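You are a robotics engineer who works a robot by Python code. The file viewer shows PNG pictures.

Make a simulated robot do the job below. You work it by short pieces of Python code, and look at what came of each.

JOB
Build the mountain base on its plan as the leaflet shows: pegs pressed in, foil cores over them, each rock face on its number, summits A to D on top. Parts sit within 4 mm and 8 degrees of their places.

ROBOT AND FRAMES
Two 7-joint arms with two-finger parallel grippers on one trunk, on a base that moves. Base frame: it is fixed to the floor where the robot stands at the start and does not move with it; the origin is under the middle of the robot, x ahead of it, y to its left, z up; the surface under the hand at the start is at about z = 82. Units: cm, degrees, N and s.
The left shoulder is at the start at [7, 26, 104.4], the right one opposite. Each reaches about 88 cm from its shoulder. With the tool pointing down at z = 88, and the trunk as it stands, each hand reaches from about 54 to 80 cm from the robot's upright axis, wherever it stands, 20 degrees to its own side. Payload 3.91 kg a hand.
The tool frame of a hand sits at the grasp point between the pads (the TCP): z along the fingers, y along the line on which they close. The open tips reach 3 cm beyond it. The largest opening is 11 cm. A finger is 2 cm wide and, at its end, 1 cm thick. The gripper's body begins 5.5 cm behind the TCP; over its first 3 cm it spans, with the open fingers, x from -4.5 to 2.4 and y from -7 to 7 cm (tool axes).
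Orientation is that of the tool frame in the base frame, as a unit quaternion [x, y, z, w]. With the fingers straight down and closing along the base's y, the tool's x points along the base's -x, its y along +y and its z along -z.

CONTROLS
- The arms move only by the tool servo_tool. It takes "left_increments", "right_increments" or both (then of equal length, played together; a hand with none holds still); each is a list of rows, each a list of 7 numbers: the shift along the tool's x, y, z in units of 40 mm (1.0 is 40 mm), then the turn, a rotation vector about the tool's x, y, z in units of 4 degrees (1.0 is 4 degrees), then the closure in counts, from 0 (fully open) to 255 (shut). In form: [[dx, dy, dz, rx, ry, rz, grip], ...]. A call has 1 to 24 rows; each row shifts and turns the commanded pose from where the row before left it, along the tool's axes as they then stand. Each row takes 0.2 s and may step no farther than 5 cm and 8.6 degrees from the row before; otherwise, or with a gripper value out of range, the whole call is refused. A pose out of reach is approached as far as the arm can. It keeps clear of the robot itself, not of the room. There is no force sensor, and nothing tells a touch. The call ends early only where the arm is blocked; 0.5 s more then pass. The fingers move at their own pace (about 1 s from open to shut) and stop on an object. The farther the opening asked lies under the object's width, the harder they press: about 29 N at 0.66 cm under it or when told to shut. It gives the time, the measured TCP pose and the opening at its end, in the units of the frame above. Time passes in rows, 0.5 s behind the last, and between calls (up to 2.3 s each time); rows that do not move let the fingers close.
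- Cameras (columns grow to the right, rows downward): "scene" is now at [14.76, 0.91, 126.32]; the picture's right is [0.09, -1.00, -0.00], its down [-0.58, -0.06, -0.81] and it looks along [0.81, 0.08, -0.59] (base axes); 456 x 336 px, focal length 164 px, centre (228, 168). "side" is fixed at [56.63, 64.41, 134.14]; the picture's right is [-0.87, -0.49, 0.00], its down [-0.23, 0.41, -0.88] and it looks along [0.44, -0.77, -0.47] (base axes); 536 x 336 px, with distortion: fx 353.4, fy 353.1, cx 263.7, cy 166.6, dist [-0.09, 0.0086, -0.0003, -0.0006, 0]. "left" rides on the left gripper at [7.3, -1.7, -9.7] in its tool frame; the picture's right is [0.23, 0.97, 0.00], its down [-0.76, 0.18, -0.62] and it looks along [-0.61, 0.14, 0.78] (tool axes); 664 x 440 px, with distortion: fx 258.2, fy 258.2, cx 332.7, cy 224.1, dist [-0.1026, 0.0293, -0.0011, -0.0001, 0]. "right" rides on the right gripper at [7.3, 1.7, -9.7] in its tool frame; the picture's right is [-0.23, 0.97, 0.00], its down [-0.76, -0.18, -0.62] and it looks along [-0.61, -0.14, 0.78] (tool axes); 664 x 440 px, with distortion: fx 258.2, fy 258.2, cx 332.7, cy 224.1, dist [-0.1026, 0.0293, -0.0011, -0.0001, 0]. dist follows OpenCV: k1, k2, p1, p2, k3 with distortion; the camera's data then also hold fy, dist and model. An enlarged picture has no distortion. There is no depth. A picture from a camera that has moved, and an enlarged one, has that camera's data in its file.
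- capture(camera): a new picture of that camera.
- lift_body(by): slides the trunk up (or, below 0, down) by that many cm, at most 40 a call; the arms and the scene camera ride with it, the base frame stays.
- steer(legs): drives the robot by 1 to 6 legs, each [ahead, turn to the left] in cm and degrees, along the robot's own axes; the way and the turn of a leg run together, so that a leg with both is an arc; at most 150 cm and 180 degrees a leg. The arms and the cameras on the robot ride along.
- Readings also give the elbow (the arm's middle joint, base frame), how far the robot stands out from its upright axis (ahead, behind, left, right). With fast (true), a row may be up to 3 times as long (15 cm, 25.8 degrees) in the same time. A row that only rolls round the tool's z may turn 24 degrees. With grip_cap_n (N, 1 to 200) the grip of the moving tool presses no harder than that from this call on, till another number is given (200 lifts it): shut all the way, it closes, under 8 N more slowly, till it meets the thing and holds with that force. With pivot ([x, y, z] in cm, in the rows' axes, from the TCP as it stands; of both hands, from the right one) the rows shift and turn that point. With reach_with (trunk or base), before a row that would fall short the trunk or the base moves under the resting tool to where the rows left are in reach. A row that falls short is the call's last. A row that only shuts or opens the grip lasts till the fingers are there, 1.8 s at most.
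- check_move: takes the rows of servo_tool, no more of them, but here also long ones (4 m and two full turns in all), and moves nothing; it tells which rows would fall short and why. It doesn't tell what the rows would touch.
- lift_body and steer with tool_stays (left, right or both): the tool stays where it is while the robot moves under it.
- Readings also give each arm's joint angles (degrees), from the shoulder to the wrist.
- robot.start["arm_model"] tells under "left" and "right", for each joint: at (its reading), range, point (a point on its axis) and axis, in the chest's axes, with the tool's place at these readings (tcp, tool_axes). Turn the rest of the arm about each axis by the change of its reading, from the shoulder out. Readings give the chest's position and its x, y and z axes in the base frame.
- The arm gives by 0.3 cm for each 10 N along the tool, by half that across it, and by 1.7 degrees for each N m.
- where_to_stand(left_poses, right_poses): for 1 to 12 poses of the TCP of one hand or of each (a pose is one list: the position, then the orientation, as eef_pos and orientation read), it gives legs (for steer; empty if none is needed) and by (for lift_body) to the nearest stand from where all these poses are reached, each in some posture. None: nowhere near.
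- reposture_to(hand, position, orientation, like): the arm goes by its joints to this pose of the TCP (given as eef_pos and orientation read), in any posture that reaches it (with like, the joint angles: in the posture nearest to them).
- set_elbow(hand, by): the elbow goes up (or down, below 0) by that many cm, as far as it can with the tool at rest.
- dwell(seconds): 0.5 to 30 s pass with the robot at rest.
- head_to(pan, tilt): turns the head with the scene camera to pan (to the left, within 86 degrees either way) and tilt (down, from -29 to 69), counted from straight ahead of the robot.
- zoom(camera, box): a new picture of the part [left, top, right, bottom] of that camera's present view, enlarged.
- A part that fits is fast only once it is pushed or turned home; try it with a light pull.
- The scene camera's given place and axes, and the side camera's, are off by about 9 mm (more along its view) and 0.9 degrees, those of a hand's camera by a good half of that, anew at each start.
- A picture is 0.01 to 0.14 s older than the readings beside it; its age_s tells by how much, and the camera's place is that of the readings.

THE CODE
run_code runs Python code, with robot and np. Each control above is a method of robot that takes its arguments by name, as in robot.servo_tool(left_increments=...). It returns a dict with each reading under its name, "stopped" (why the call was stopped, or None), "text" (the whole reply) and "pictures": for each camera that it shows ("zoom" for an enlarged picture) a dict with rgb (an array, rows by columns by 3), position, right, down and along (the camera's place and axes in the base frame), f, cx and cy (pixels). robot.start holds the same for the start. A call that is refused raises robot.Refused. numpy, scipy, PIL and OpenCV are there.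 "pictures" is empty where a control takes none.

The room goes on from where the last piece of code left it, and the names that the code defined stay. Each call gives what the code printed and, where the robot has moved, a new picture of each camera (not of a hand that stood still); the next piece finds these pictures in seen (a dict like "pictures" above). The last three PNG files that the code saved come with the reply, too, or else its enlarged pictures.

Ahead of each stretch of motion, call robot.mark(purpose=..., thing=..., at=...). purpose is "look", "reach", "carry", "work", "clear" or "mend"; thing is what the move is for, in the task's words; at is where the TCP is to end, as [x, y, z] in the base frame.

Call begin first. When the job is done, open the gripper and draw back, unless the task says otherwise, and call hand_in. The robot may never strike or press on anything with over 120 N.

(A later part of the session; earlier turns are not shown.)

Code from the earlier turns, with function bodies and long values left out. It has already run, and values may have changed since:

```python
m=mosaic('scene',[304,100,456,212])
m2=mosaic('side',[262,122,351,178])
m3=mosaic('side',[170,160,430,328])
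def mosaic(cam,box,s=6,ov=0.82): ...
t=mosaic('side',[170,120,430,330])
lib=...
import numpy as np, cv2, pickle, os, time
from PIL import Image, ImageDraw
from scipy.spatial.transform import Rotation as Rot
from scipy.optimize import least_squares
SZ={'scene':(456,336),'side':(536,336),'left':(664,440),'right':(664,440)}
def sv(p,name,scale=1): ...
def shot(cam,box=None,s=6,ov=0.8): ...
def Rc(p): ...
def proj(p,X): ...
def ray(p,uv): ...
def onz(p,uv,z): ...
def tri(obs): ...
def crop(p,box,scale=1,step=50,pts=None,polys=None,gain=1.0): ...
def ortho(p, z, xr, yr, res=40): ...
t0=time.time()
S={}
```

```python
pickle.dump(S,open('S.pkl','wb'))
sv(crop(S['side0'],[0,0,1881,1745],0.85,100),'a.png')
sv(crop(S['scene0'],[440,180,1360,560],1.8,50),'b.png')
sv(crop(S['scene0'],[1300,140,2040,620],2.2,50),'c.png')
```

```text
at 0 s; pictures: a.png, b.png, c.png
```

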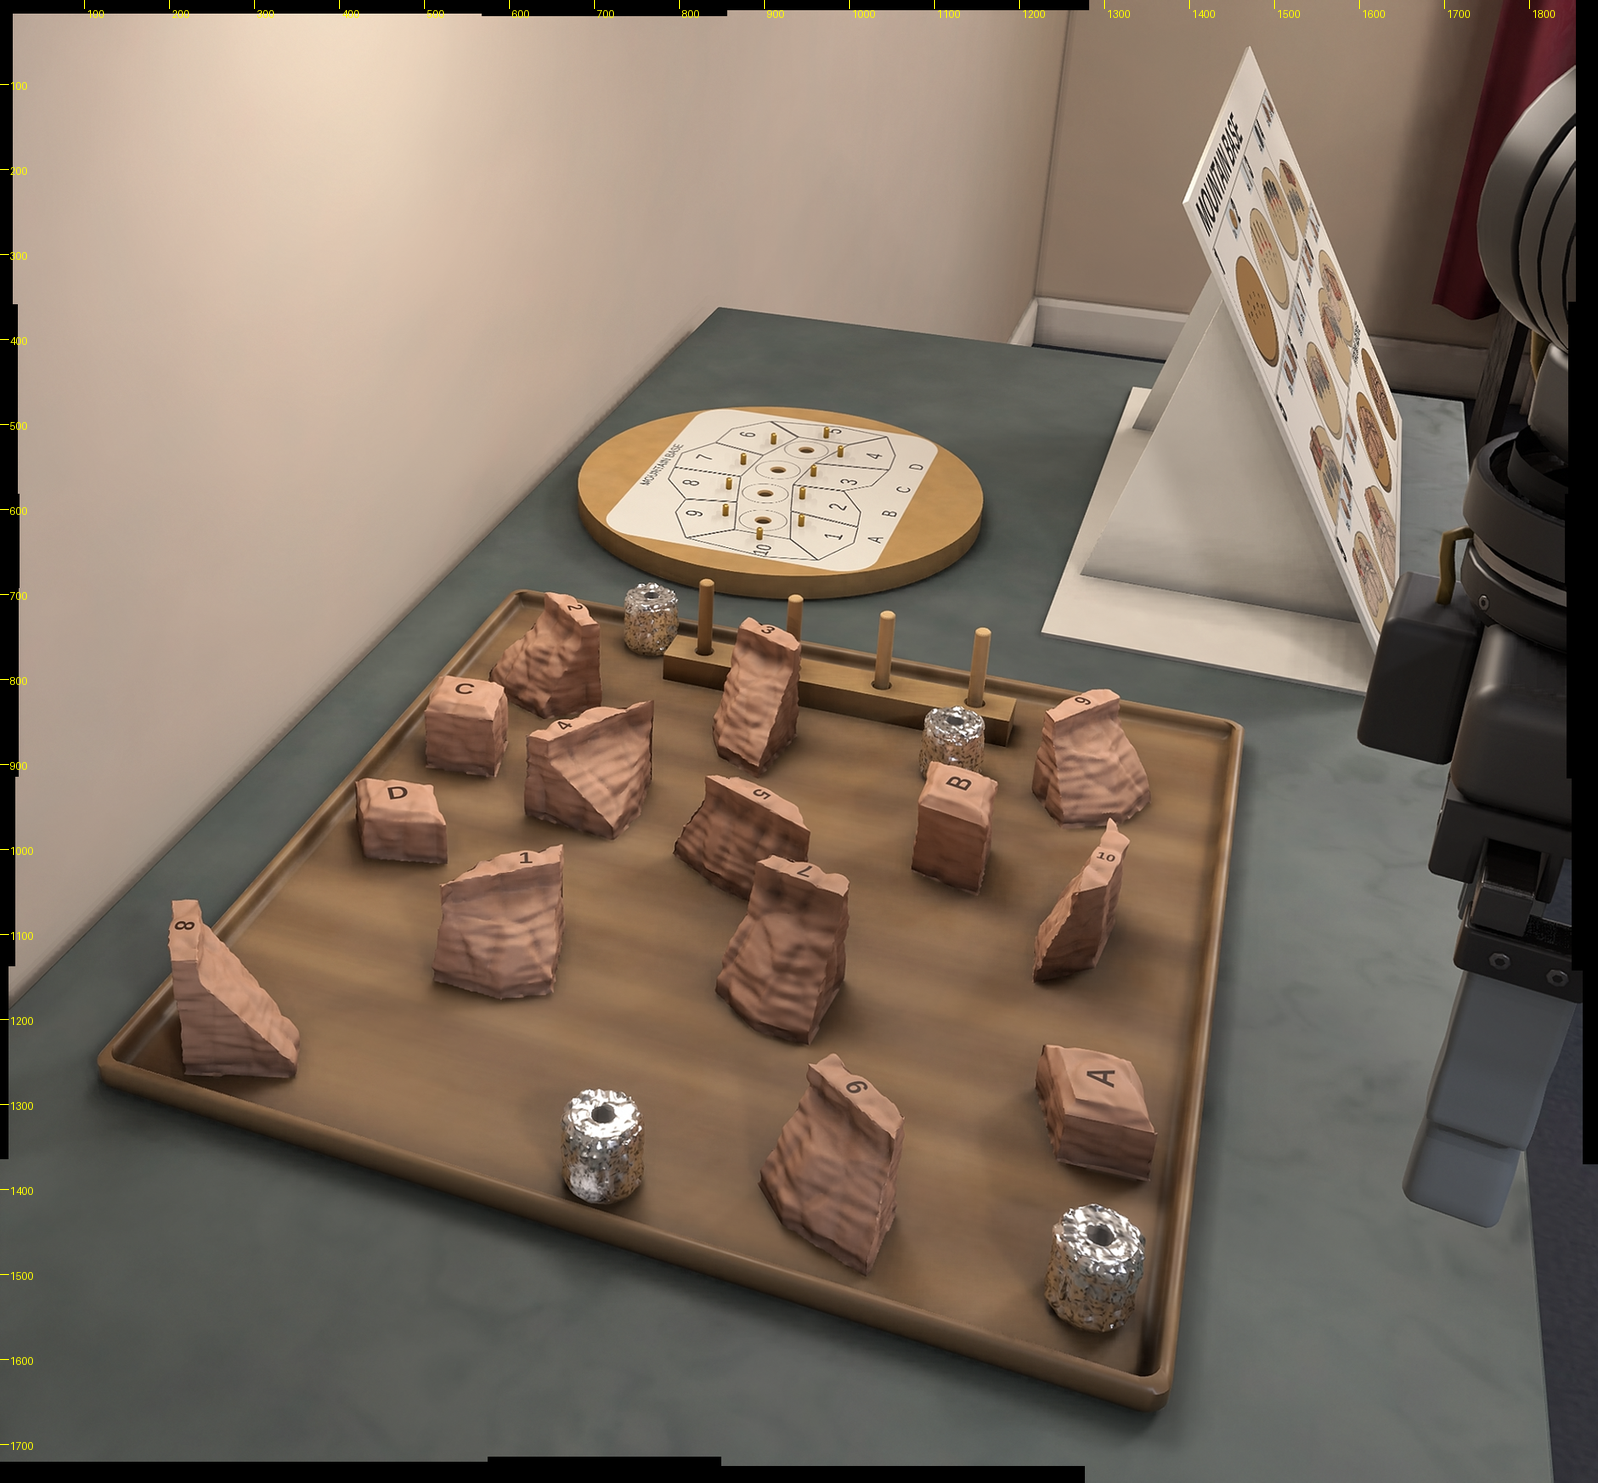

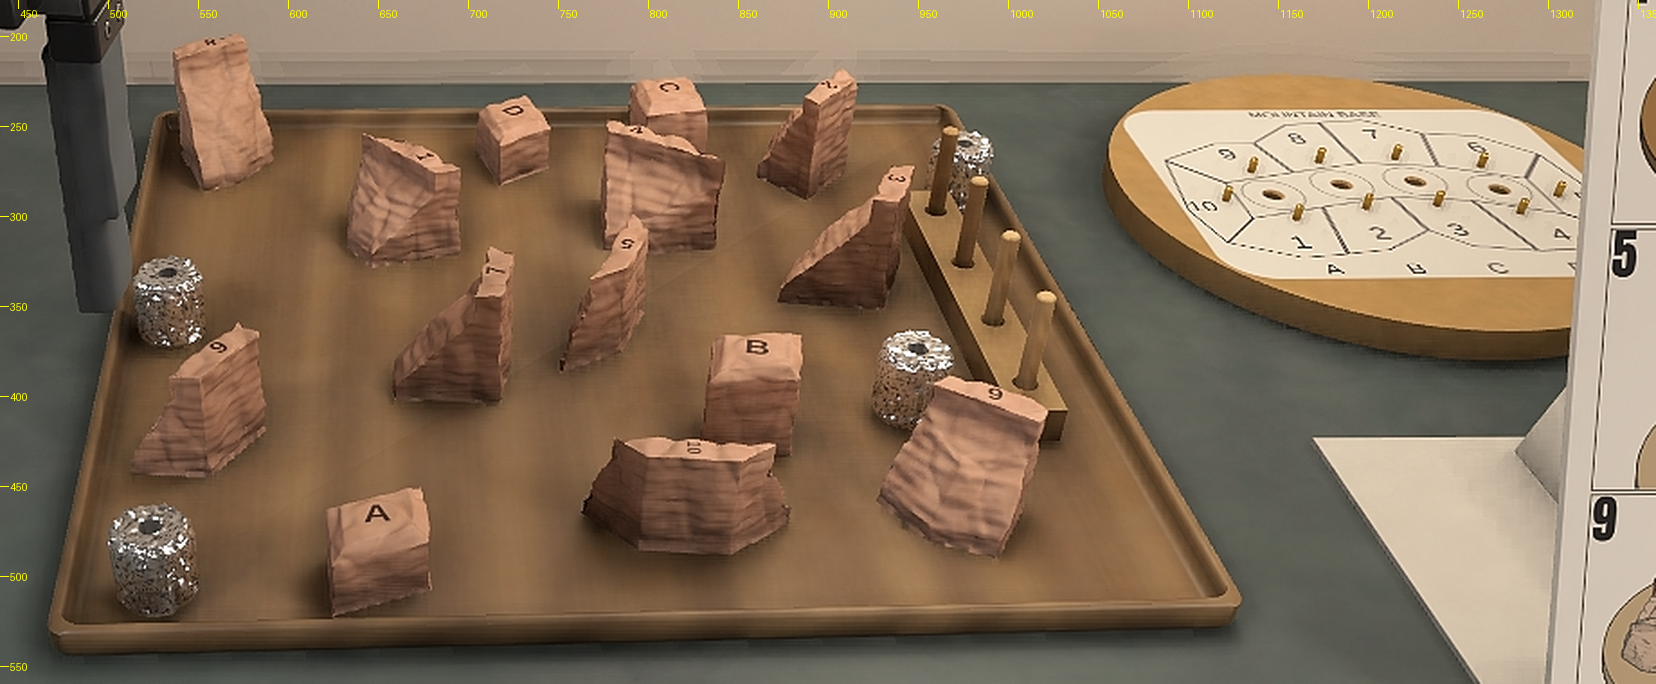

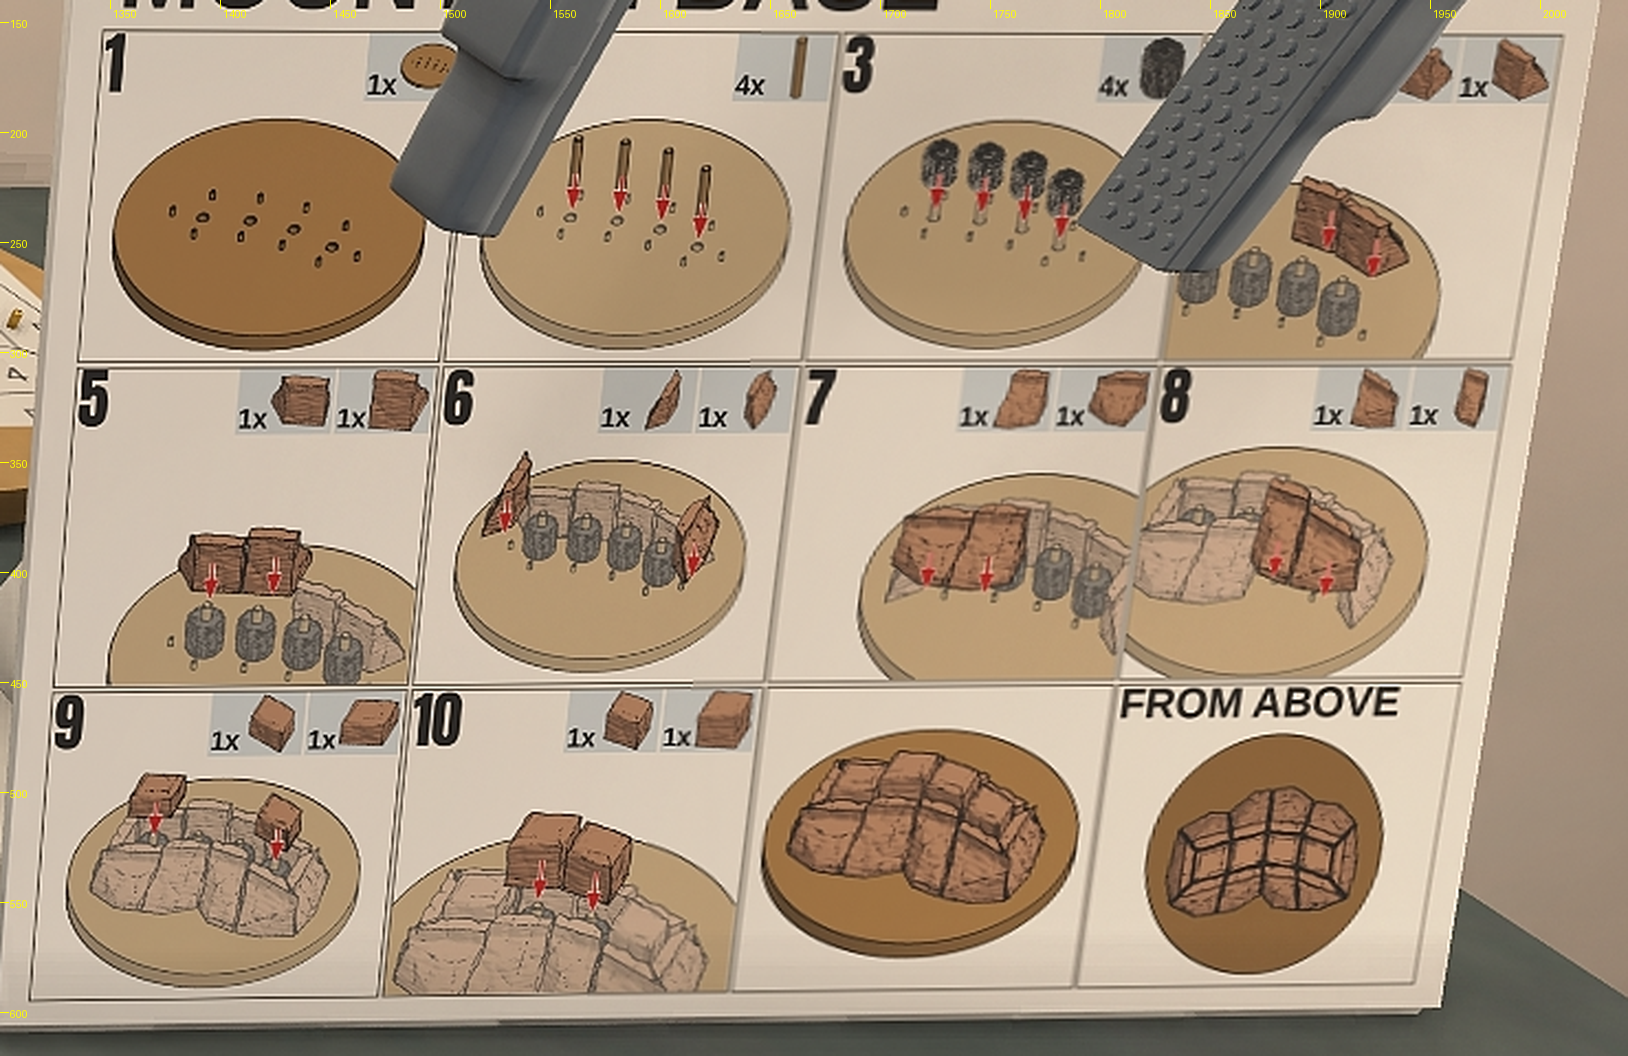

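```python
sd=lambda u,v:(u/0.85,v/0.85)
sc=lambda u,v:(440+u/1.8,180+v/1.8)
P={'peg1':((707,582),(950,130)),'peg2':((795,598),(979,180)),'peg3':((887,614),(1011,235)),'peg4':((983,631),(1046,296)),
'pegb1':((704,652),(937,211)),'pegb4':((975,703),(1025,385)),
'hA':((763,520),(1273,194)),'hB':((765,493),(1342,184)),'hC':((778,469),(1415,181)),'hD':((807,450),(1499,189)),
'c1':((1100,1235),(150,525)),'c2':((602,1112),(167,272)),'c3':((955,719),(917,349)),'c4':((652,594),(970,144)),
'A':((1101,1077),(376,513)),'B':((959,783),(757,347)),'C':((464,688),(668,87)),'D':((397,792),(513,110)),
'1':((525,857),(425,156)),'2':((574,606),(830,84)),'3':((767,630),(897,178)),'4':((564,724),(636,129)),'5':((761,793),(627,243)),
'6n':((856,1086),(218,346)),'7':((804,871),(495,269)),'8':((184,925),(210,41)),'9f':((1083,700),(995,393)),'10':((1105,857),(693,447)),
'leafcorner':((1042,632),(1313,438))}
for k,(a,b) in P.items():
    X,e=tri([(S['side0'],sd(*a)),(S['scene0'],sc(*b))]); print(k,X,e)
X,e=tri([(S['side0'],sd(1184,203)),(S['scene0'],(1066/.8,79/.8))]); print('leaf TL',X,e)
X,e=tri([(S['side0'],sd(1249,46)),(S['scene0'],(1625/.8,82/.8))]); print('leaf TR',X,e)
print(onz(S['scene0'],np.array([(37,562),(266,183),(1036,486),(1562,480),(1660,528)])/.8,82))
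print(onz(S['side0'],np.array([(718,307),(1462,402),(20,1000)])/.85,82))
```

```text
peg1 [ 91.111 -13.127  90.174] [0.788 0.788]
peg2 [ 86.333 -13.838  90.112] [0.759 0.759]
peg3 [ 81.494 -14.533  90.099] [0.724 0.724]
peg4 [ 76.606 -15.188  90.108] [0.701 0.701]
pegb1 [ 91.123 -13.12   85.926] [0.871 0.871]
pegb4 [ 76.533 -15.077  85.926] [0.743 0.743]
hA [ 94.748 -29.584  85.925] [0.695 0.695]
hB [ 96.192 -33.237  85.935] [0.661 0.661]
hC [ 96.838 -36.886  85.999] [0.608 0.608]
hD [ 96.316 -40.649  86.031] [0.59 0.59]
c1 [62.161 17.746 87.239] [1.034 1.034]
c2 [79.292 21.17  87.428] [1.033 1.033]
c3 [ 76.28  -10.496  87.544] [0.739 0.739]
c4 [ 95.25  -14.948  87.526] [0.828 0.828]
A [64.004  9.921 86.944] [0.981 0.981]
B [74.068 -3.896 88.532] [0.845 0.845]
C [98.456 -0.193 88.345] [0.943 0.943]
D [97.349  7.6   87.195] [1.027 1.027]
1 [88.417 10.982 88.892] [0.997 0.997]
2 [96.446 -8.022 89.784] [0.87 0.87]
3 [ 86.404 -10.3    89.953] [0.812 0.812]
4 [91.874  1.3   89.095] [0.931 0.931]
5 [81.596  1.424 88.673] [0.903 0.903]
6n [71.212 17.035 89.027] [0.995 0.995]
7 [77.397  6.766 89.458] [0.959 0.959]
8 [97.014 22.903 90.326] [1.139 1.139]
9f [ 70.728 -12.54   89.242] [0.732 0.732]
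10 [66.841 -1.356 88.678] [0.855 0.855]
leafcorner [ 76.108 -26.745  84.444] [0.664 0.664]
leaf TL [ 72.392 -27.975 109.305] [0.287 0.287]
leaf TR [ 76.488 -66.84  109.454] [0.2 0.2]
[[ 47.035  41.072  82.   ]
 [110.009  50.626  82.   ]
 [ 61.173 -31.156  82.   ]
 [ 65.687 -72.208  82.   ]
 [ 61.054 -74.843  82.   ]]
[[117.828 -73.318  82.   ]
 [ 58.483 -81.676  82.   ]
 [105.995  24.06   82.   ]]
at 0 s; pictures: none, as the robot has not moved
```

```python
kin=r'''
AM=robot.start['arm_model']
def fk(hand,q,full=False):
    m=AM[hand]; R=np.eye(3); t=np.zeros(3); pts=[];axs=[]
    for i in range(7):
        a=np.array(m['axis'][i]);a=a/np.linalg.norm(a); p=np.array(m['point'][i])
        pts.append(R@p+t); axs.append(R@a)
        Ri=Rot.from_rotvec(a*np.radians(q[i]-m['at'][i])).as_matrix()
        t=R@(p-Ri@p)+t; R=R@Ri
    tcp=R@np.array(m['tcp'])+t; T=R@np.array(m['tool_axes']).T
    return (tcp,T,np.array(pts),np.array(axs)) if full else (tcp,T)
def Rz(a): return Rot.from_euler('z',a,degrees=True).as_matrix()
R0=np.diag([-1.,1,-1])
def down(yaw): return Rz(yaw)@R0
def ik(hand,p,R,q0,it=60,margin=1.0):
    rg=np.array(AM[hand]['range']); lo=rg[:,0]+margin; hi=rg[:,1]-margin
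    q=np.clip(np.array(q0,float),lo,hi)
    for k in range(it):
        tcp,T,pts,axs=fk(hand,q,True)
        e=np.r_[p-tcp,20*Rot.from_matrix(R@T.T).as_rotvec()]
        if np.linalg.norm(e)<0.02: return q,True
        J=np.vstack([np.cross(axs,tcp-pts).T,20*axs.T])
        free=np.ones(7,bool)
        for _ in range(3):
            Jf=J*free; dq=np.degrees(Jf.T@np.linalg.solve(Jf@Jf.T+1.0*np.eye(6),e))
            bad=((q<=lo+1e-6)&(dq<0))|((q>=hi-1e-6)&(dq>0))
            if not bad.any(): break
            free&=~bad
        dq*=min(1,20/np.abs(dq).max()); q=np.clip(q+dq,lo,hi)
    return q,False
'''
open('kin.py','w').write(kin); exec(kin)
for h in ['left','right']:
    tcp,T,pts,axs=fk(h,AM[h]['at'],True); print(np.linalg.norm(np.diff(pts,axis=0),axis=1), np.linalg.norm(pts[3]-pts[1]),np.linalg.norm(pts[5]-pts[3]))
    ds=[]
    for q4 in np.arange(2,145,10):
        q=list(AM[h]['at']); q[3]=q4; _,_,pts,_=fk(h,q,True); ds.append(np.linalg.norm(pts[5]-pts[1]))
    print(np.array(ds))
qd=lambda yaw: list(Rot.from_matrix(down(yaw)).as_quat())
poses=[[96,-43,92]+qd(0),[97,22,91]+qd(0),[62,18,88]+qd(0),[71,-12,90]+qd(0),[98,0,90]+qd(0),[96,-28,100]+qd(0)]
poses=[[float(v) for v in p] for p in poses]
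print(robot.where_to_stand(left_poses=poses)['text'])
print(robot.where_to_stand(right_poses=poses)['text'])
print(robot.where_to_stand(left_poses=poses[:1])['text'])
print(robot.where_to_stand(right_poses=poses[:1])['text'])
```

```text
[ 7.24  11.351 26.671 23.414  7.755  5.5  ] 37.967682310091035 25.453121616021875
[62.476 62.701 62.478 61.81  60.704 59.168 57.218 54.873 52.154 49.091 45.718 42.074 38.211 34.191 30.099]
[ 7.23  11.348 26.674 23.418  7.745  5.5  ] 37.96757827410118 25.460669669119074
[62.486 62.711 62.488 61.82  60.713 59.178 57.227 54.881 52.161 49.097 45.723 42.078 38.213 34.191 30.097]
legs: [[0.0, -18.4], [23.72, 0.0], [0.0, -41.6]]
by: 20.0
legs: [[22.5, 0.0], [0.0, 60.0]]
by: 30.0
legs: [[0.0, -45.0], [31.82, 0.0], [0.0, -15.0]]
by: 0.0
legs: [[0.0, -33.7], [27.04, 0.0], [0.0, 63.7]]
by: 0.0
at 0 s; pictures: scene, side
```

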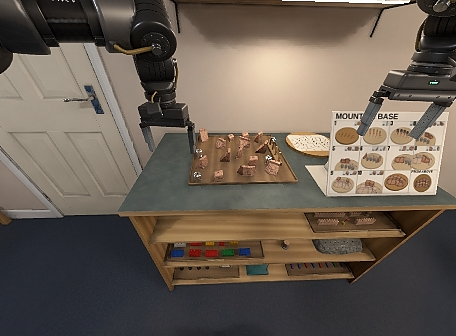

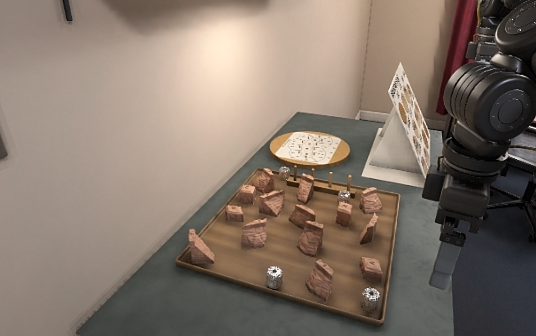

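```python
rng=np.random.default_rng(0)
def sols(hand,stand,lift,p,yaw,n=14):
    bx,by,th=stand; Rb=Rz(th); c=np.array([bx,by,104.47+lift])
    pl=Rb.T@(np.array(p,float)-c); Rl=Rb.T@down(yaw)
    rg=np.array(AM[hand]['range']); out=[]
    for i in range(n):
        q0=AM[hand]['at'] if i==0 else rng.uniform(rg[:,0],rg[:,1])
        q,ok=ik(hand,pl,Rl,q0,it=40)
        if ok:
            _,_,pts,_=fk(hand,q,True); out.append((q,pts@Rb.T+c))
    return out
for hand,stand,lift in [('left',(22.5,-7.5,-60),20),('left',(23.5,-16,-60),20),('right',(22.5,0,60),25)]:
    print(hand,stand,lift)
    for p,yaw in [([96,-43,91],0),([97,-35,91],-90),([97,23,91],-90),([62,18,88],-90),([67,-1,90],-90),([76,-15,91],0)]:
        so=sols(hand,stand,lift,p,yaw,30)
        print(' ',p,yaw,len(so))
        so.sort(key=lambda s:-s[1][3][2])
        for q,pts in so[:1]+so[len(so)//2:len(so)//2+1]+so[-1:]: print('     ',q.round(0),pts[3].round(0))
```

```text
left (22.5, -7.5, -60) 20
<string>:29: RuntimeWarning: divide by zero encountered in scalar divide
  [96, -43, 91] 0 11
      [ 91.  15. 146.  31.  53.  46. -92.] [ 77. -26. 123.]
      [  87.   18. -144.   20.  -61.   49.  167.] [ 75. -27. 120.]
      [  57.   16.   19.   42.  -35. -103.   70.] [ 75. -22. 107.]
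  [97, -35, 91] -90 18
      [ 101.   36. -146.   58.  -49.   32.   90.] [ 82. -18. 128.]
      [ 95.  11. 126.  53.  62.  25. 171.] [ 75. -28. 126.]
      [  44.   18.   18.   66.   -1. -113.  -54.] [ 73. -18. 101.]
  [97, 23, 91] -90 12
      [ -3. 112. -81.  83.  -7.  29.  60.] [ 80.  17. 136.]
      [-64. 117. -73.  78.  52.  19.  94.] [ 86.   6. 130.]
      [  91.  111. -106.   71.  -75.    5.   21.] [ 75.  27. 123.]
  [62, 18, 88] -90 6
      [  32.  113. -141.  142.   18.  -31.   32.] [ 75.  25. 134.]
      [  19.  108. -136.  143.   30.  -31.   30.] [ 78.  22. 133.]
      [  15.  106. -135.  143.   32.  -31.   29.] [ 78.  22. 132.]
  [67, -1, 90] -90 0
  [76, -15, 91] 0 11
      [ -53.  146.  -11.  132.  -10.  -12. -152.] [ 81. -13. 141.]
      [ 116.   67. -144.  132.  -60.  -12. -153.] [ 86.   2. 130.]
      [  75.   74.  -89.  132.  -83.  -12. -153.] [ 86.   6. 121.]
left (23.5, -16, -60) 20
  [96, -43, 91] 0 7
      [ 101.   10.  138.   67.   46.   28. -113.] [ 75. -37. 129.]
      [ 90.   5. 110.  57.  73.  11. -93.] [ 73. -38. 124.]
      [ 83.  43. -90.  51. -83.  -1. 158.] [ 85. -23. 121.]
  [97, -35, 91] -90 15
      [-64. 146.  -3.  82. -13.  29. 111.] [ 83. -24. 135.]
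      [ 107.   51. -142.   77.  -53.   19.   87.] [ 86. -17. 129.]
      [ 85.   6.  96.  68.  83.  -3. 167.] [ 74. -38. 121.]
  [97, 23, 91] -90 13
      [  11.  109. -102.   73.    0.   35.   56.] [ 80.  12. 134.]
      [  67.  112. -109.   65.  -55.   24.   19.] [ 75.  19. 128.]
      [ 100.  115. -107.   54.  -81.    1.    0.] [ 74.  20. 121.]
  [62, 18, 88] -90 7
      [  61.  143. -142.  131.  -19.  -17.   24.] [ 57.  26. 136.]
      [169.  85.  44. 131.  61. -17.  26.] [ 81.  12. 126.]
      [ 76.  85. 129. 131.  71. -17.  26.] [ 82.  10. 122.]
  [67, -1, 90] -90 0
  [76, -15, 91] 0 10
      [ -50.  140.  -28.  139.   -0.  -20. -167.] [ 83. -17. 140.]
      [ -41.  124.  -16.  139.  -27.  -19. -164.] [ 85.  -7. 138.]
      [ 123.   86. -145.  140.  -74.  -16. -160.] [ 85.   6. 125.]
right (22.5, 0, 60) 25
  [96, -43, 91] 0 16
      [  22.   99. -125.   59.   16.   38.  155.] [ 80. -28. 132.]
      [  80.   86.  140.   47.   57.   25. -171.] [ 82. -25. 127.]
      [  -8.   46.   92.   58.   27. -105.  -58.] [ 72. -25. 106.]
  [97, -35, 91] -90 18
      [  11.  103.  -95.   72.   -7.   30. -125.] [ 80. -27. 135.]
      [  85.  108. -122.   64.  -57.   16. -160.] [ 76. -33. 129.]
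      [  -1.   39.   88.   72.    7. -111.   56.] [ 71. -20. 102.]
  [97, 23, 91] -90 18
      [ 98.  17. 146.  66.  36.  28. -33.] [ 77.  18. 132.]
      [78.  9. 93. 47. 81. -8.  4.] [ 74.  20. 122.]
      [  36.   19.   17.   69.   12. -110.  113.] [ 72.   7. 103.]
  [62, 18, 88] -90 5
      [  98.   25. -146.  128.  -41.  -23.  -32.] [ 79.  16. 132.]
      [  75.   40. -106.  127.  -76.  -25.  -34.] [ 82.   8. 120.]
      [  70.   40. -100.  127.  -81.  -25.  -34.] [ 82.   7. 119.]
  [67, -1, 90] -90 0
  [76, -15, 91] 0 11
      [-35. 116. -55. 131.   3. -20. 164.] [ 84. -16. 140.]
      [ -2. 109. -70. 131. -18. -20. 163.] [ 81. -24. 139.]
      [ 108.  120. -128.  131.  -79.  -21.  162.] [ 70. -37. 122.]
at 0 s; pictures: none, as the robot has not moved
```

```python
obs={}
for k,(a,b) in P.items(): obs[k]={'side0':sd(*a),'scene0':sc(*b)}
L={'c1':(763,467),'c3':(238,584),'6n':(724,622),'9f':(121,516),'10':(353,489),'peg4':(103,604),'peg3':(159,667),'hA':(63,714),'hB':(18,718),'tFL':(1354,184)}
Rr={'A':(1398,292),'B':(1093,513),'10':(1173,403),'7':(1266,527),'1':(1261,626),'8':(1391,688),'peg4':(917,589),'peg3':(920,634),'lBL':(660,348),'lBR':(148,538),'tFR':(36,515)}
for k,v in L.items(): obs.setdefault(k,{})['left0']=(v[0]/.4,v[1]/.4)
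for k,v in Rr.items(): obs.setdefault(k,{})['right0']=(v[0]/.4,v[1]/.4)
obs['tFL']['scene0']=(37/.8,562/.8); obs['lBL']['scene0']=(1036/.8,486/.8); obs['lBR']['scene0']=(1562/.8,480/.8)
obs['tFR']['side0']=sd(1462,402)
obs['lTL']={'side0':sd(1184,203),'scene0':(1066/.8,79/.8)}; obs['lTR']={'side0':sd(1249,46),'scene0':(1625/.8,82/.8)}
def corr(p,x):
    q=dict(p); R=Rc(p); R2=R@Rot.from_rotvec(np.radians(x[3:6])).as_matrix()
    q['position']=p['position']+R@x[:3]; q['right'],q['down'],q['along']=R2.T; return q
cams=['side0','scene0','left0','right0']; names=list(obs)
X0=np.array([tri([(S[c],uv) for c,uv in obs[k].items()])[0] for k in names])
sig={'side0':(.6,.55),'scene0':(.6,.55),'left0':(.35,.3),'right0':(.35,.3)}
def res(x):
    r=[];C={c:corr(S[c],x[6*i:6*i+6]) for i,c in enumerate(cams)}; X=x[24:].reshape(-1,3)
    for j,k in enumerate(names):
        for c,uv in obs[k].items(): r+=list((proj(C[c],X[j])[0]-uv)/2.0)
    for i,c in enumerate(cams): r+=list(x[6*i:6*i+3]/sig[c][0])+list(x[6*i+3:6*i+6]/sig[c][1])
    return np.array(r)
s=least_squares(res,np.r_[np.zeros(24),X0.ravel()],loss='soft_l1')
print(s.x[:24].reshape(4,6), np.sqrt(np.mean(s.fun**2)), np.abs(s.fun).max())
X1={k:s.x[24:].reshape(-1,3)[j] for j,k in enumerate(names)}
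for k in names: print(k,X1[k])
C0={c:corr(S[c],s.x[6*i:6*i+6]) for i,c in enumerate(cams)}
sv(crop(ortho(C0['side0'],X1['hA'][2],(80,112),(-52,-20),45),[0,0,1440,1440],1,0),'a.png')
```

```text
[[ 0.034 -0.575  0.738 -0.154 -0.875  0.064]
 [-0.367 -0.075 -0.669 -1.228  0.561 -0.446]
 [ 0.111  0.088  0.251  0.071 -0.06  -0.612]
 [-0.092 -0.139 -0.035 -0.079  0.241  0.218]] 0.41124616925798413 2.233088564484216
peg1 [ 93.247 -14.482  88.444]
peg2 [ 88.36  -15.222  88.41 ]
peg3 [ 83.38  -16.028  88.365]
peg4 [ 78.42  -16.664  88.429]
pegb1 [ 93.318 -14.588  83.955]
pegb4 [ 78.384 -16.654  84.059]
hA [ 97.536 -31.901  83.808]
hB [ 99.153 -35.78   83.698]
hC [ 99.932 -39.699  83.709]
hD [ 99.514 -43.734  83.678]
c1 [62.858 17.236 85.911]
c2 [80.357 20.74  85.945]
c3 [ 77.977 -11.832  85.745]
c4 [ 97.602 -16.464  85.598]
A [64.925  9.317 85.572]
B [75.561 -4.851 87.03 ]
C [100.518  -1.135  86.557]
D [99.222  6.866 85.391]
1 [89.815 10.466 87.348]
2 [98.607 -9.19  88.027]
3 [ 88.335 -11.532  88.275]
4 [93.676  0.447 87.431]
5 [83.118  0.595 87.107]
6n [72.174 16.518 87.702]
7 [78.699  6.107 88.008]
8 [98.637 22.481 88.578]
9f [ 72.373 -13.85   87.604]
10 [68.136 -2.264 87.217]
leafcorner [ 78.276 -29.066  82.272]
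tFL [45.297 40.152 81.906]
lBL [ 59.573 -31.543  82.07 ]
lBR [ 65.027 -74.208  81.563]
tFR [ 61.091 -81.085  81.639]
lTL [ 74.357 -29.643 108.362]
lTR [ 79.476 -71.51  108.266]
at 0 s; pictures: a.png
```

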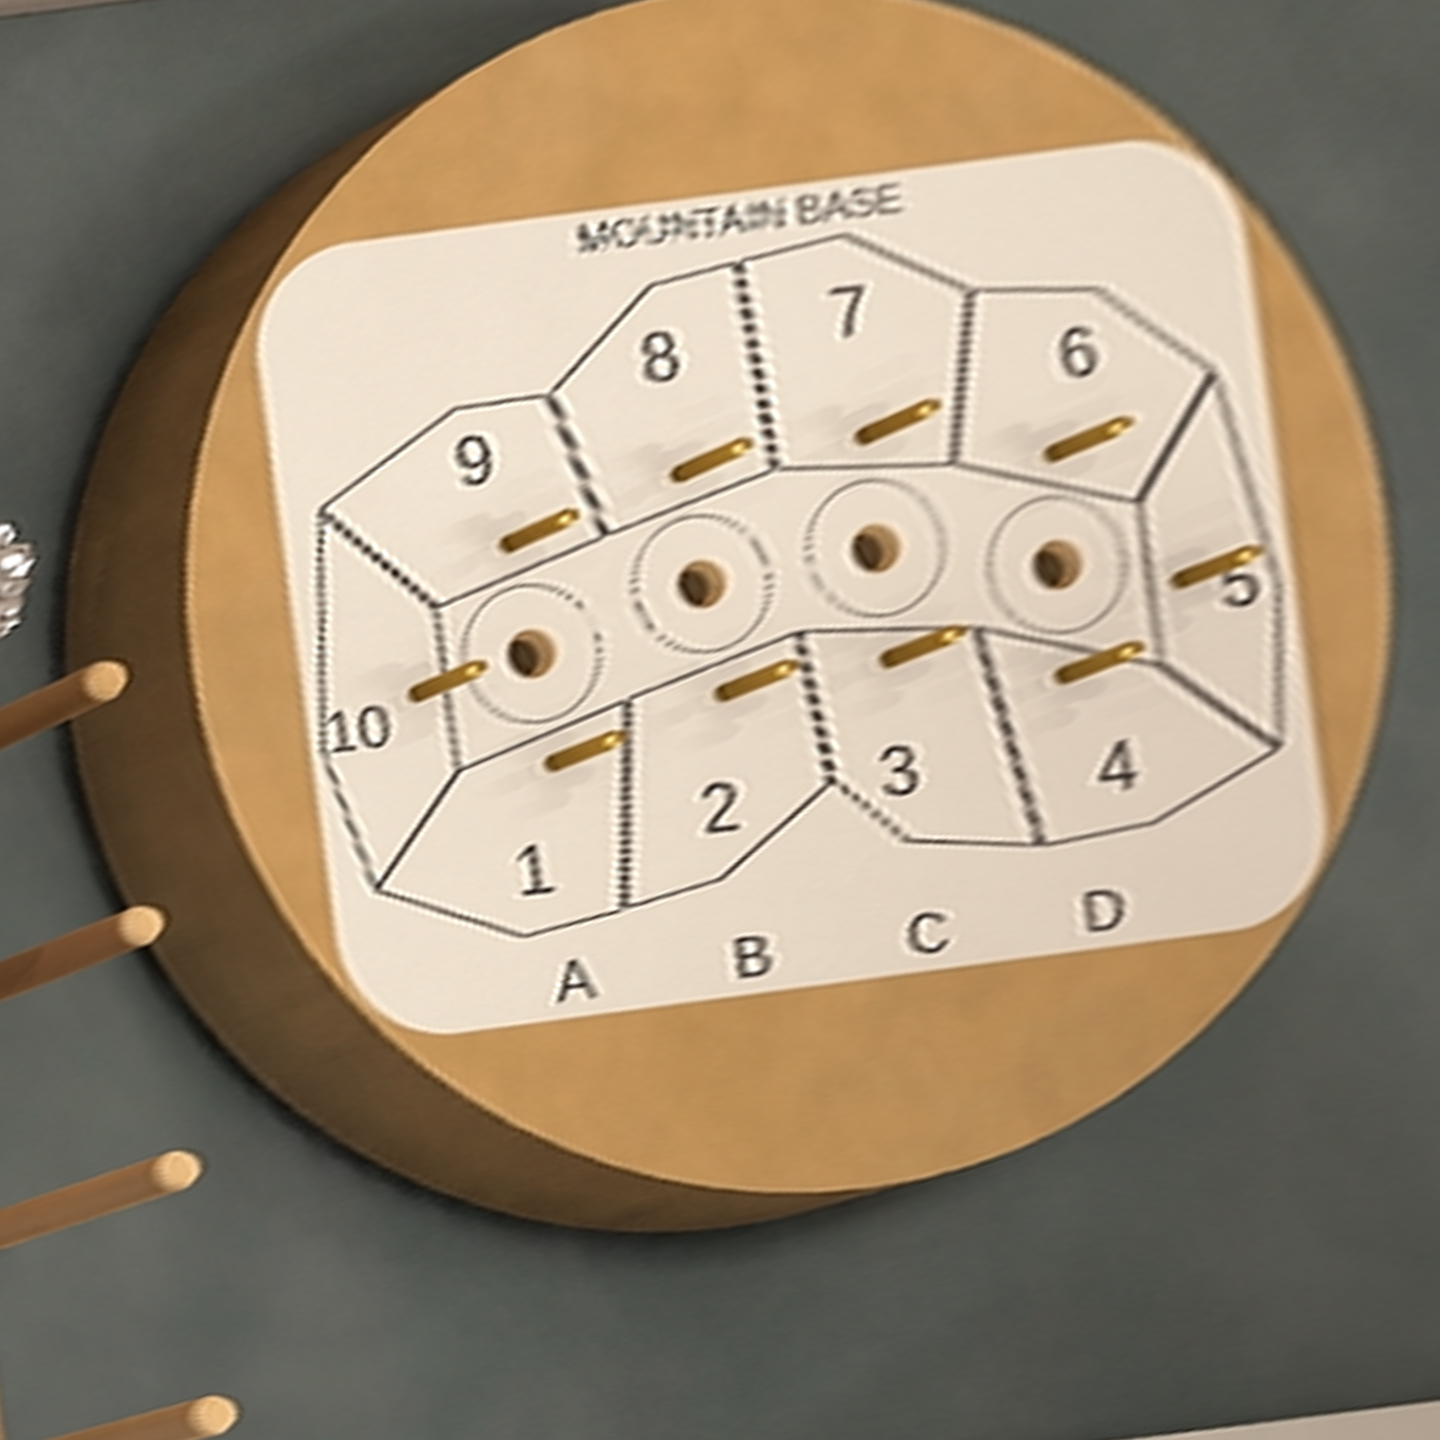

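```python
def orth(p,z,xr,yr,res=30,step=5,pts=None,polys=None,gain=1):
    im=ortho(p,z,xr,yr,res)
    if gain!=1: im=np.clip(im*float(gain),0,255).astype(np.uint8)
    im=Image.fromarray(im); d=ImageDraw.Draw(im)
    T=lambda x,y:((yr[1]-y)*res,(xr[1]-x)*res)
    for x in np.arange(np.ceil(xr[0]/step)*step,xr[1],step):
        v=T(x,0)[1]; d.line([0,v,8,v],fill=(255,255,0)); d.text((10,v-5),'%g'%x,fill=(255,255,0))
    for y in np.arange(np.ceil(yr[0]/step)*step,yr[1],step):
        u=T(0,y)[0]; d.line([u,0,u,8],fill=(255,255,0)); d.text((u+2,8),'%g'%y,fill=(255,255,0))
    if pts is not None:
        for i,q in (pts.items() if isinstance(pts,dict) else enumerate(pts)):
            X,Y=T(q[0],q[1]); d.line([X-6,Y,X-2,Y],fill=(0,255,0)); d.line([X+2,Y,X+6,Y],fill=(0,255,0)); d.line([X,Y-6,X,Y-2],fill=(0,255,0)); d.line([X,Y+2,X,Y+6],fill=(0,255,0))
            if isinstance(pts,dict): d.text((X+5,Y+3),str(i),fill=(0,255,255))
    if polys is not None:
        cols=[(0,255,0),(0,255,255),(255,0,255),(255,255,0),(60,120,255),(255,60,60)]
        for i,pl in enumerate(polys):
            c=cols[i%6]
            if isinstance(pl,tuple): pl,c=pl
            d.line([T(q[0],q[1]) for q in pl],fill=c)
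    return np.array(im)
sv(orth(C0['side0'],87.4,(56,106),(-22,28),28),'a.png')
sv(orth(C0['scene0'],87.4,(56,106),(-22,28),28),'b.png')
```

```text
at 0 s; pictures: a.png, b.png
```

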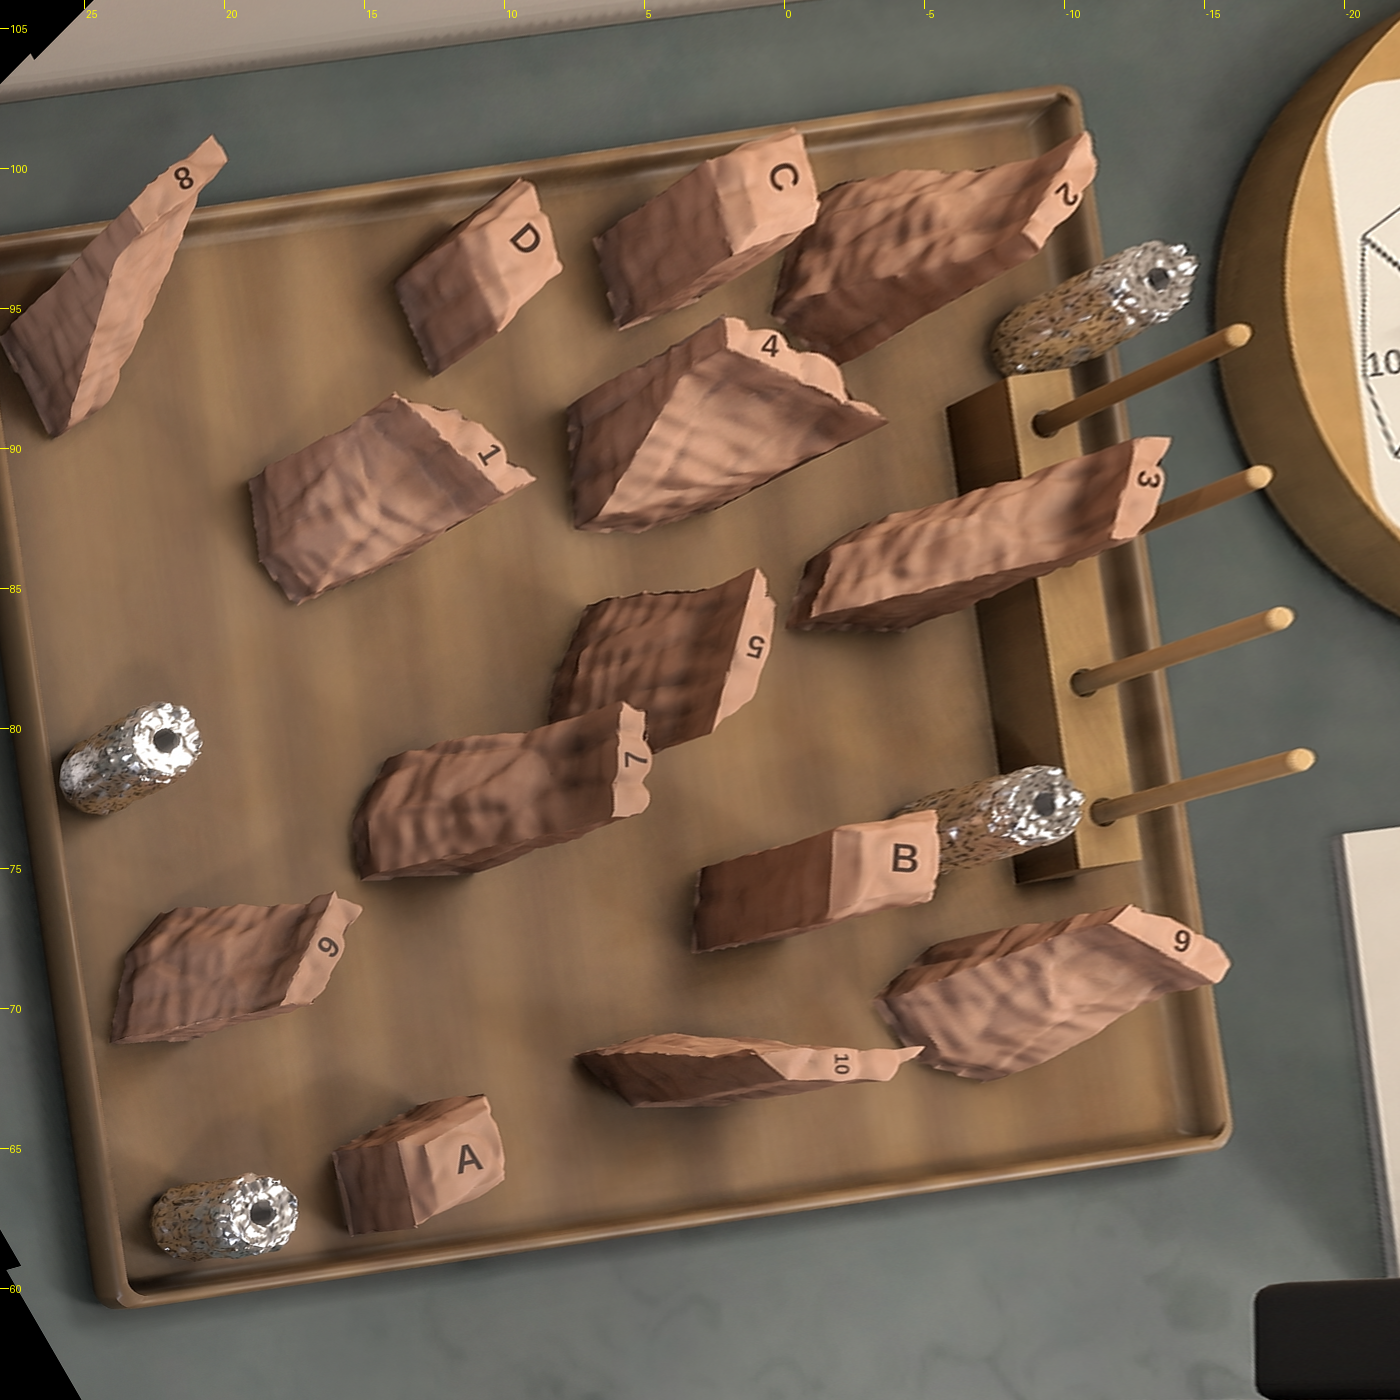

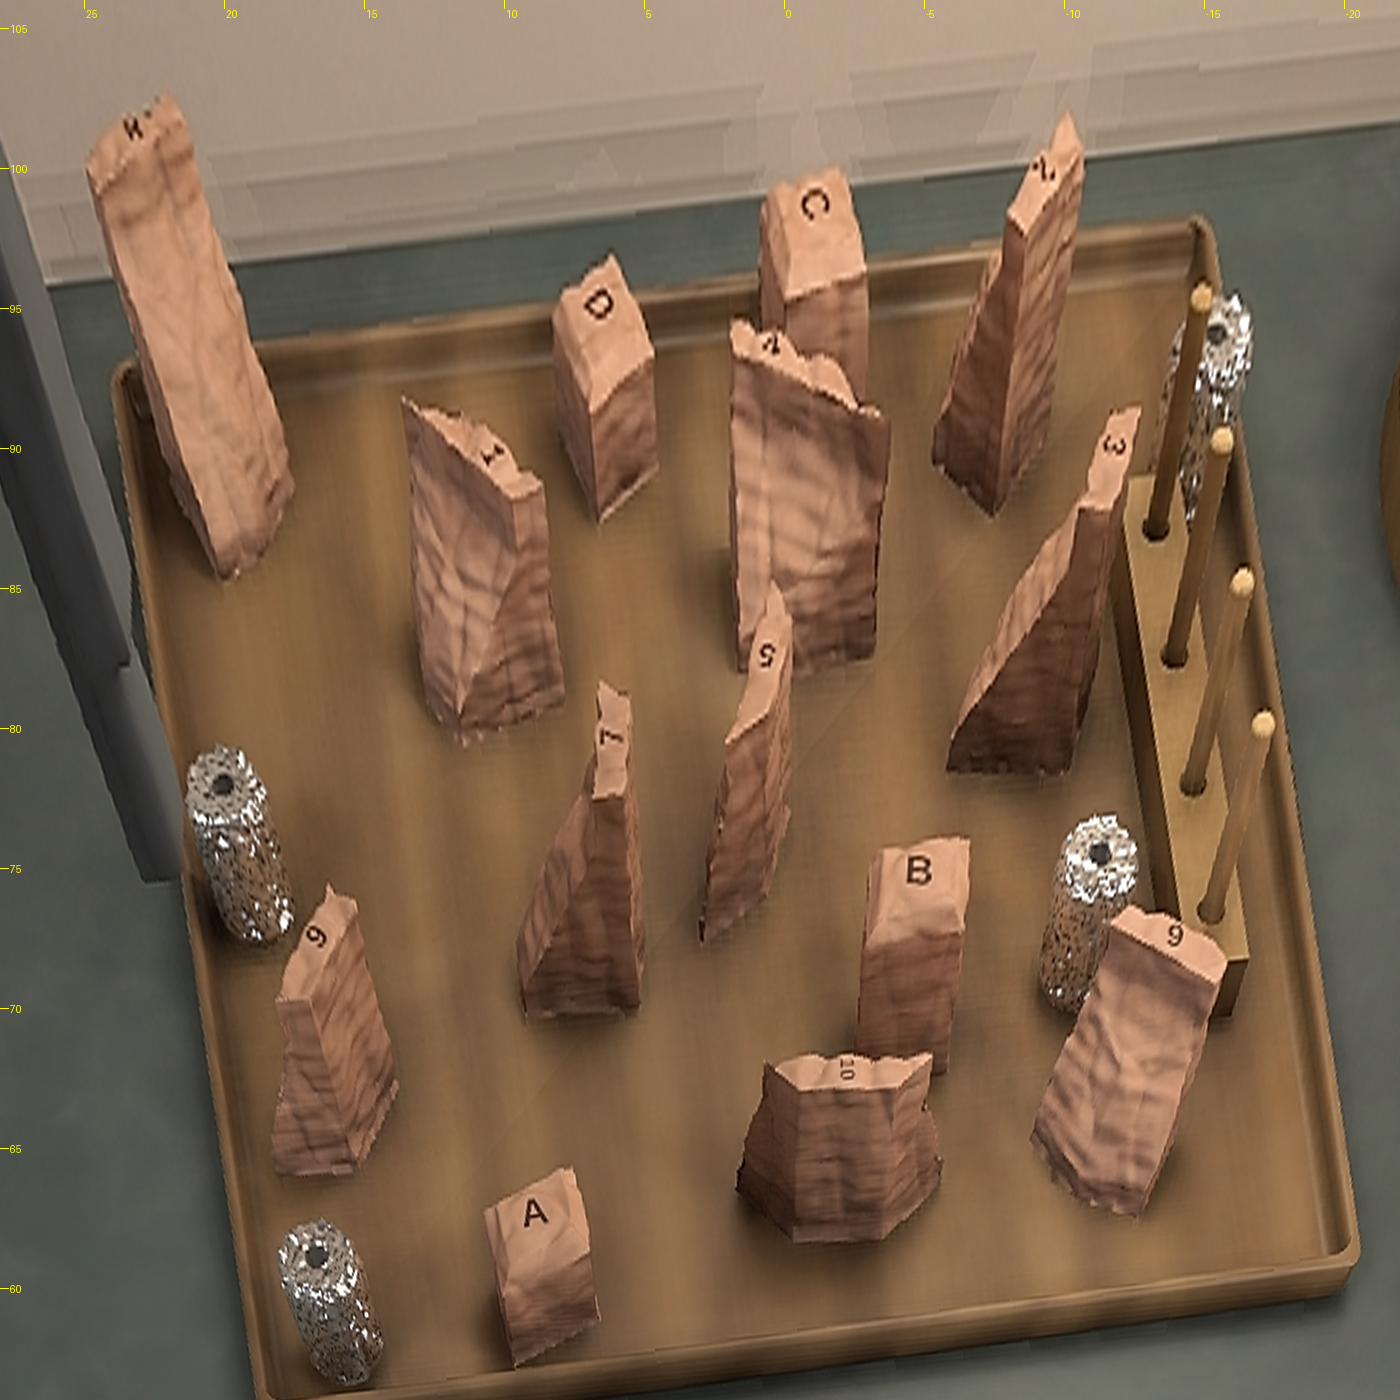

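```python
def around(p,X,r,size=520,pts=None,polys=None,gain=1.0,step=None):
    uv=proj(p,X)[0]; d=(np.array(X)-p['position'])@p['along']; h=r*p['f']/d
    if step is None: step=20 if h<110 else (50 if h<300 else 100)
    box=[int(uv[0]-h),int(uv[1]-h)]; n=int(2*h); box+=[box[0]+n,box[1]+n]
    im=crop(p,box,size/n,step,pts,polys,gain)
    return cv2.resize(im,(size,size)) if im.shape[0]!=size or im.shape[1]!=size else im
sv(np.hstack([around(C0[c],X1['1']+[0,0,-2],5) for c in ['side0','scene0','right0']]),'a.png')
sv(np.hstack([around(C0[c],X1['10']+[0,0,-2],5) for c in ['side0','left0','right0']]),'b.png')
```

```text
at 0 s; pictures: a.png, b.png
```

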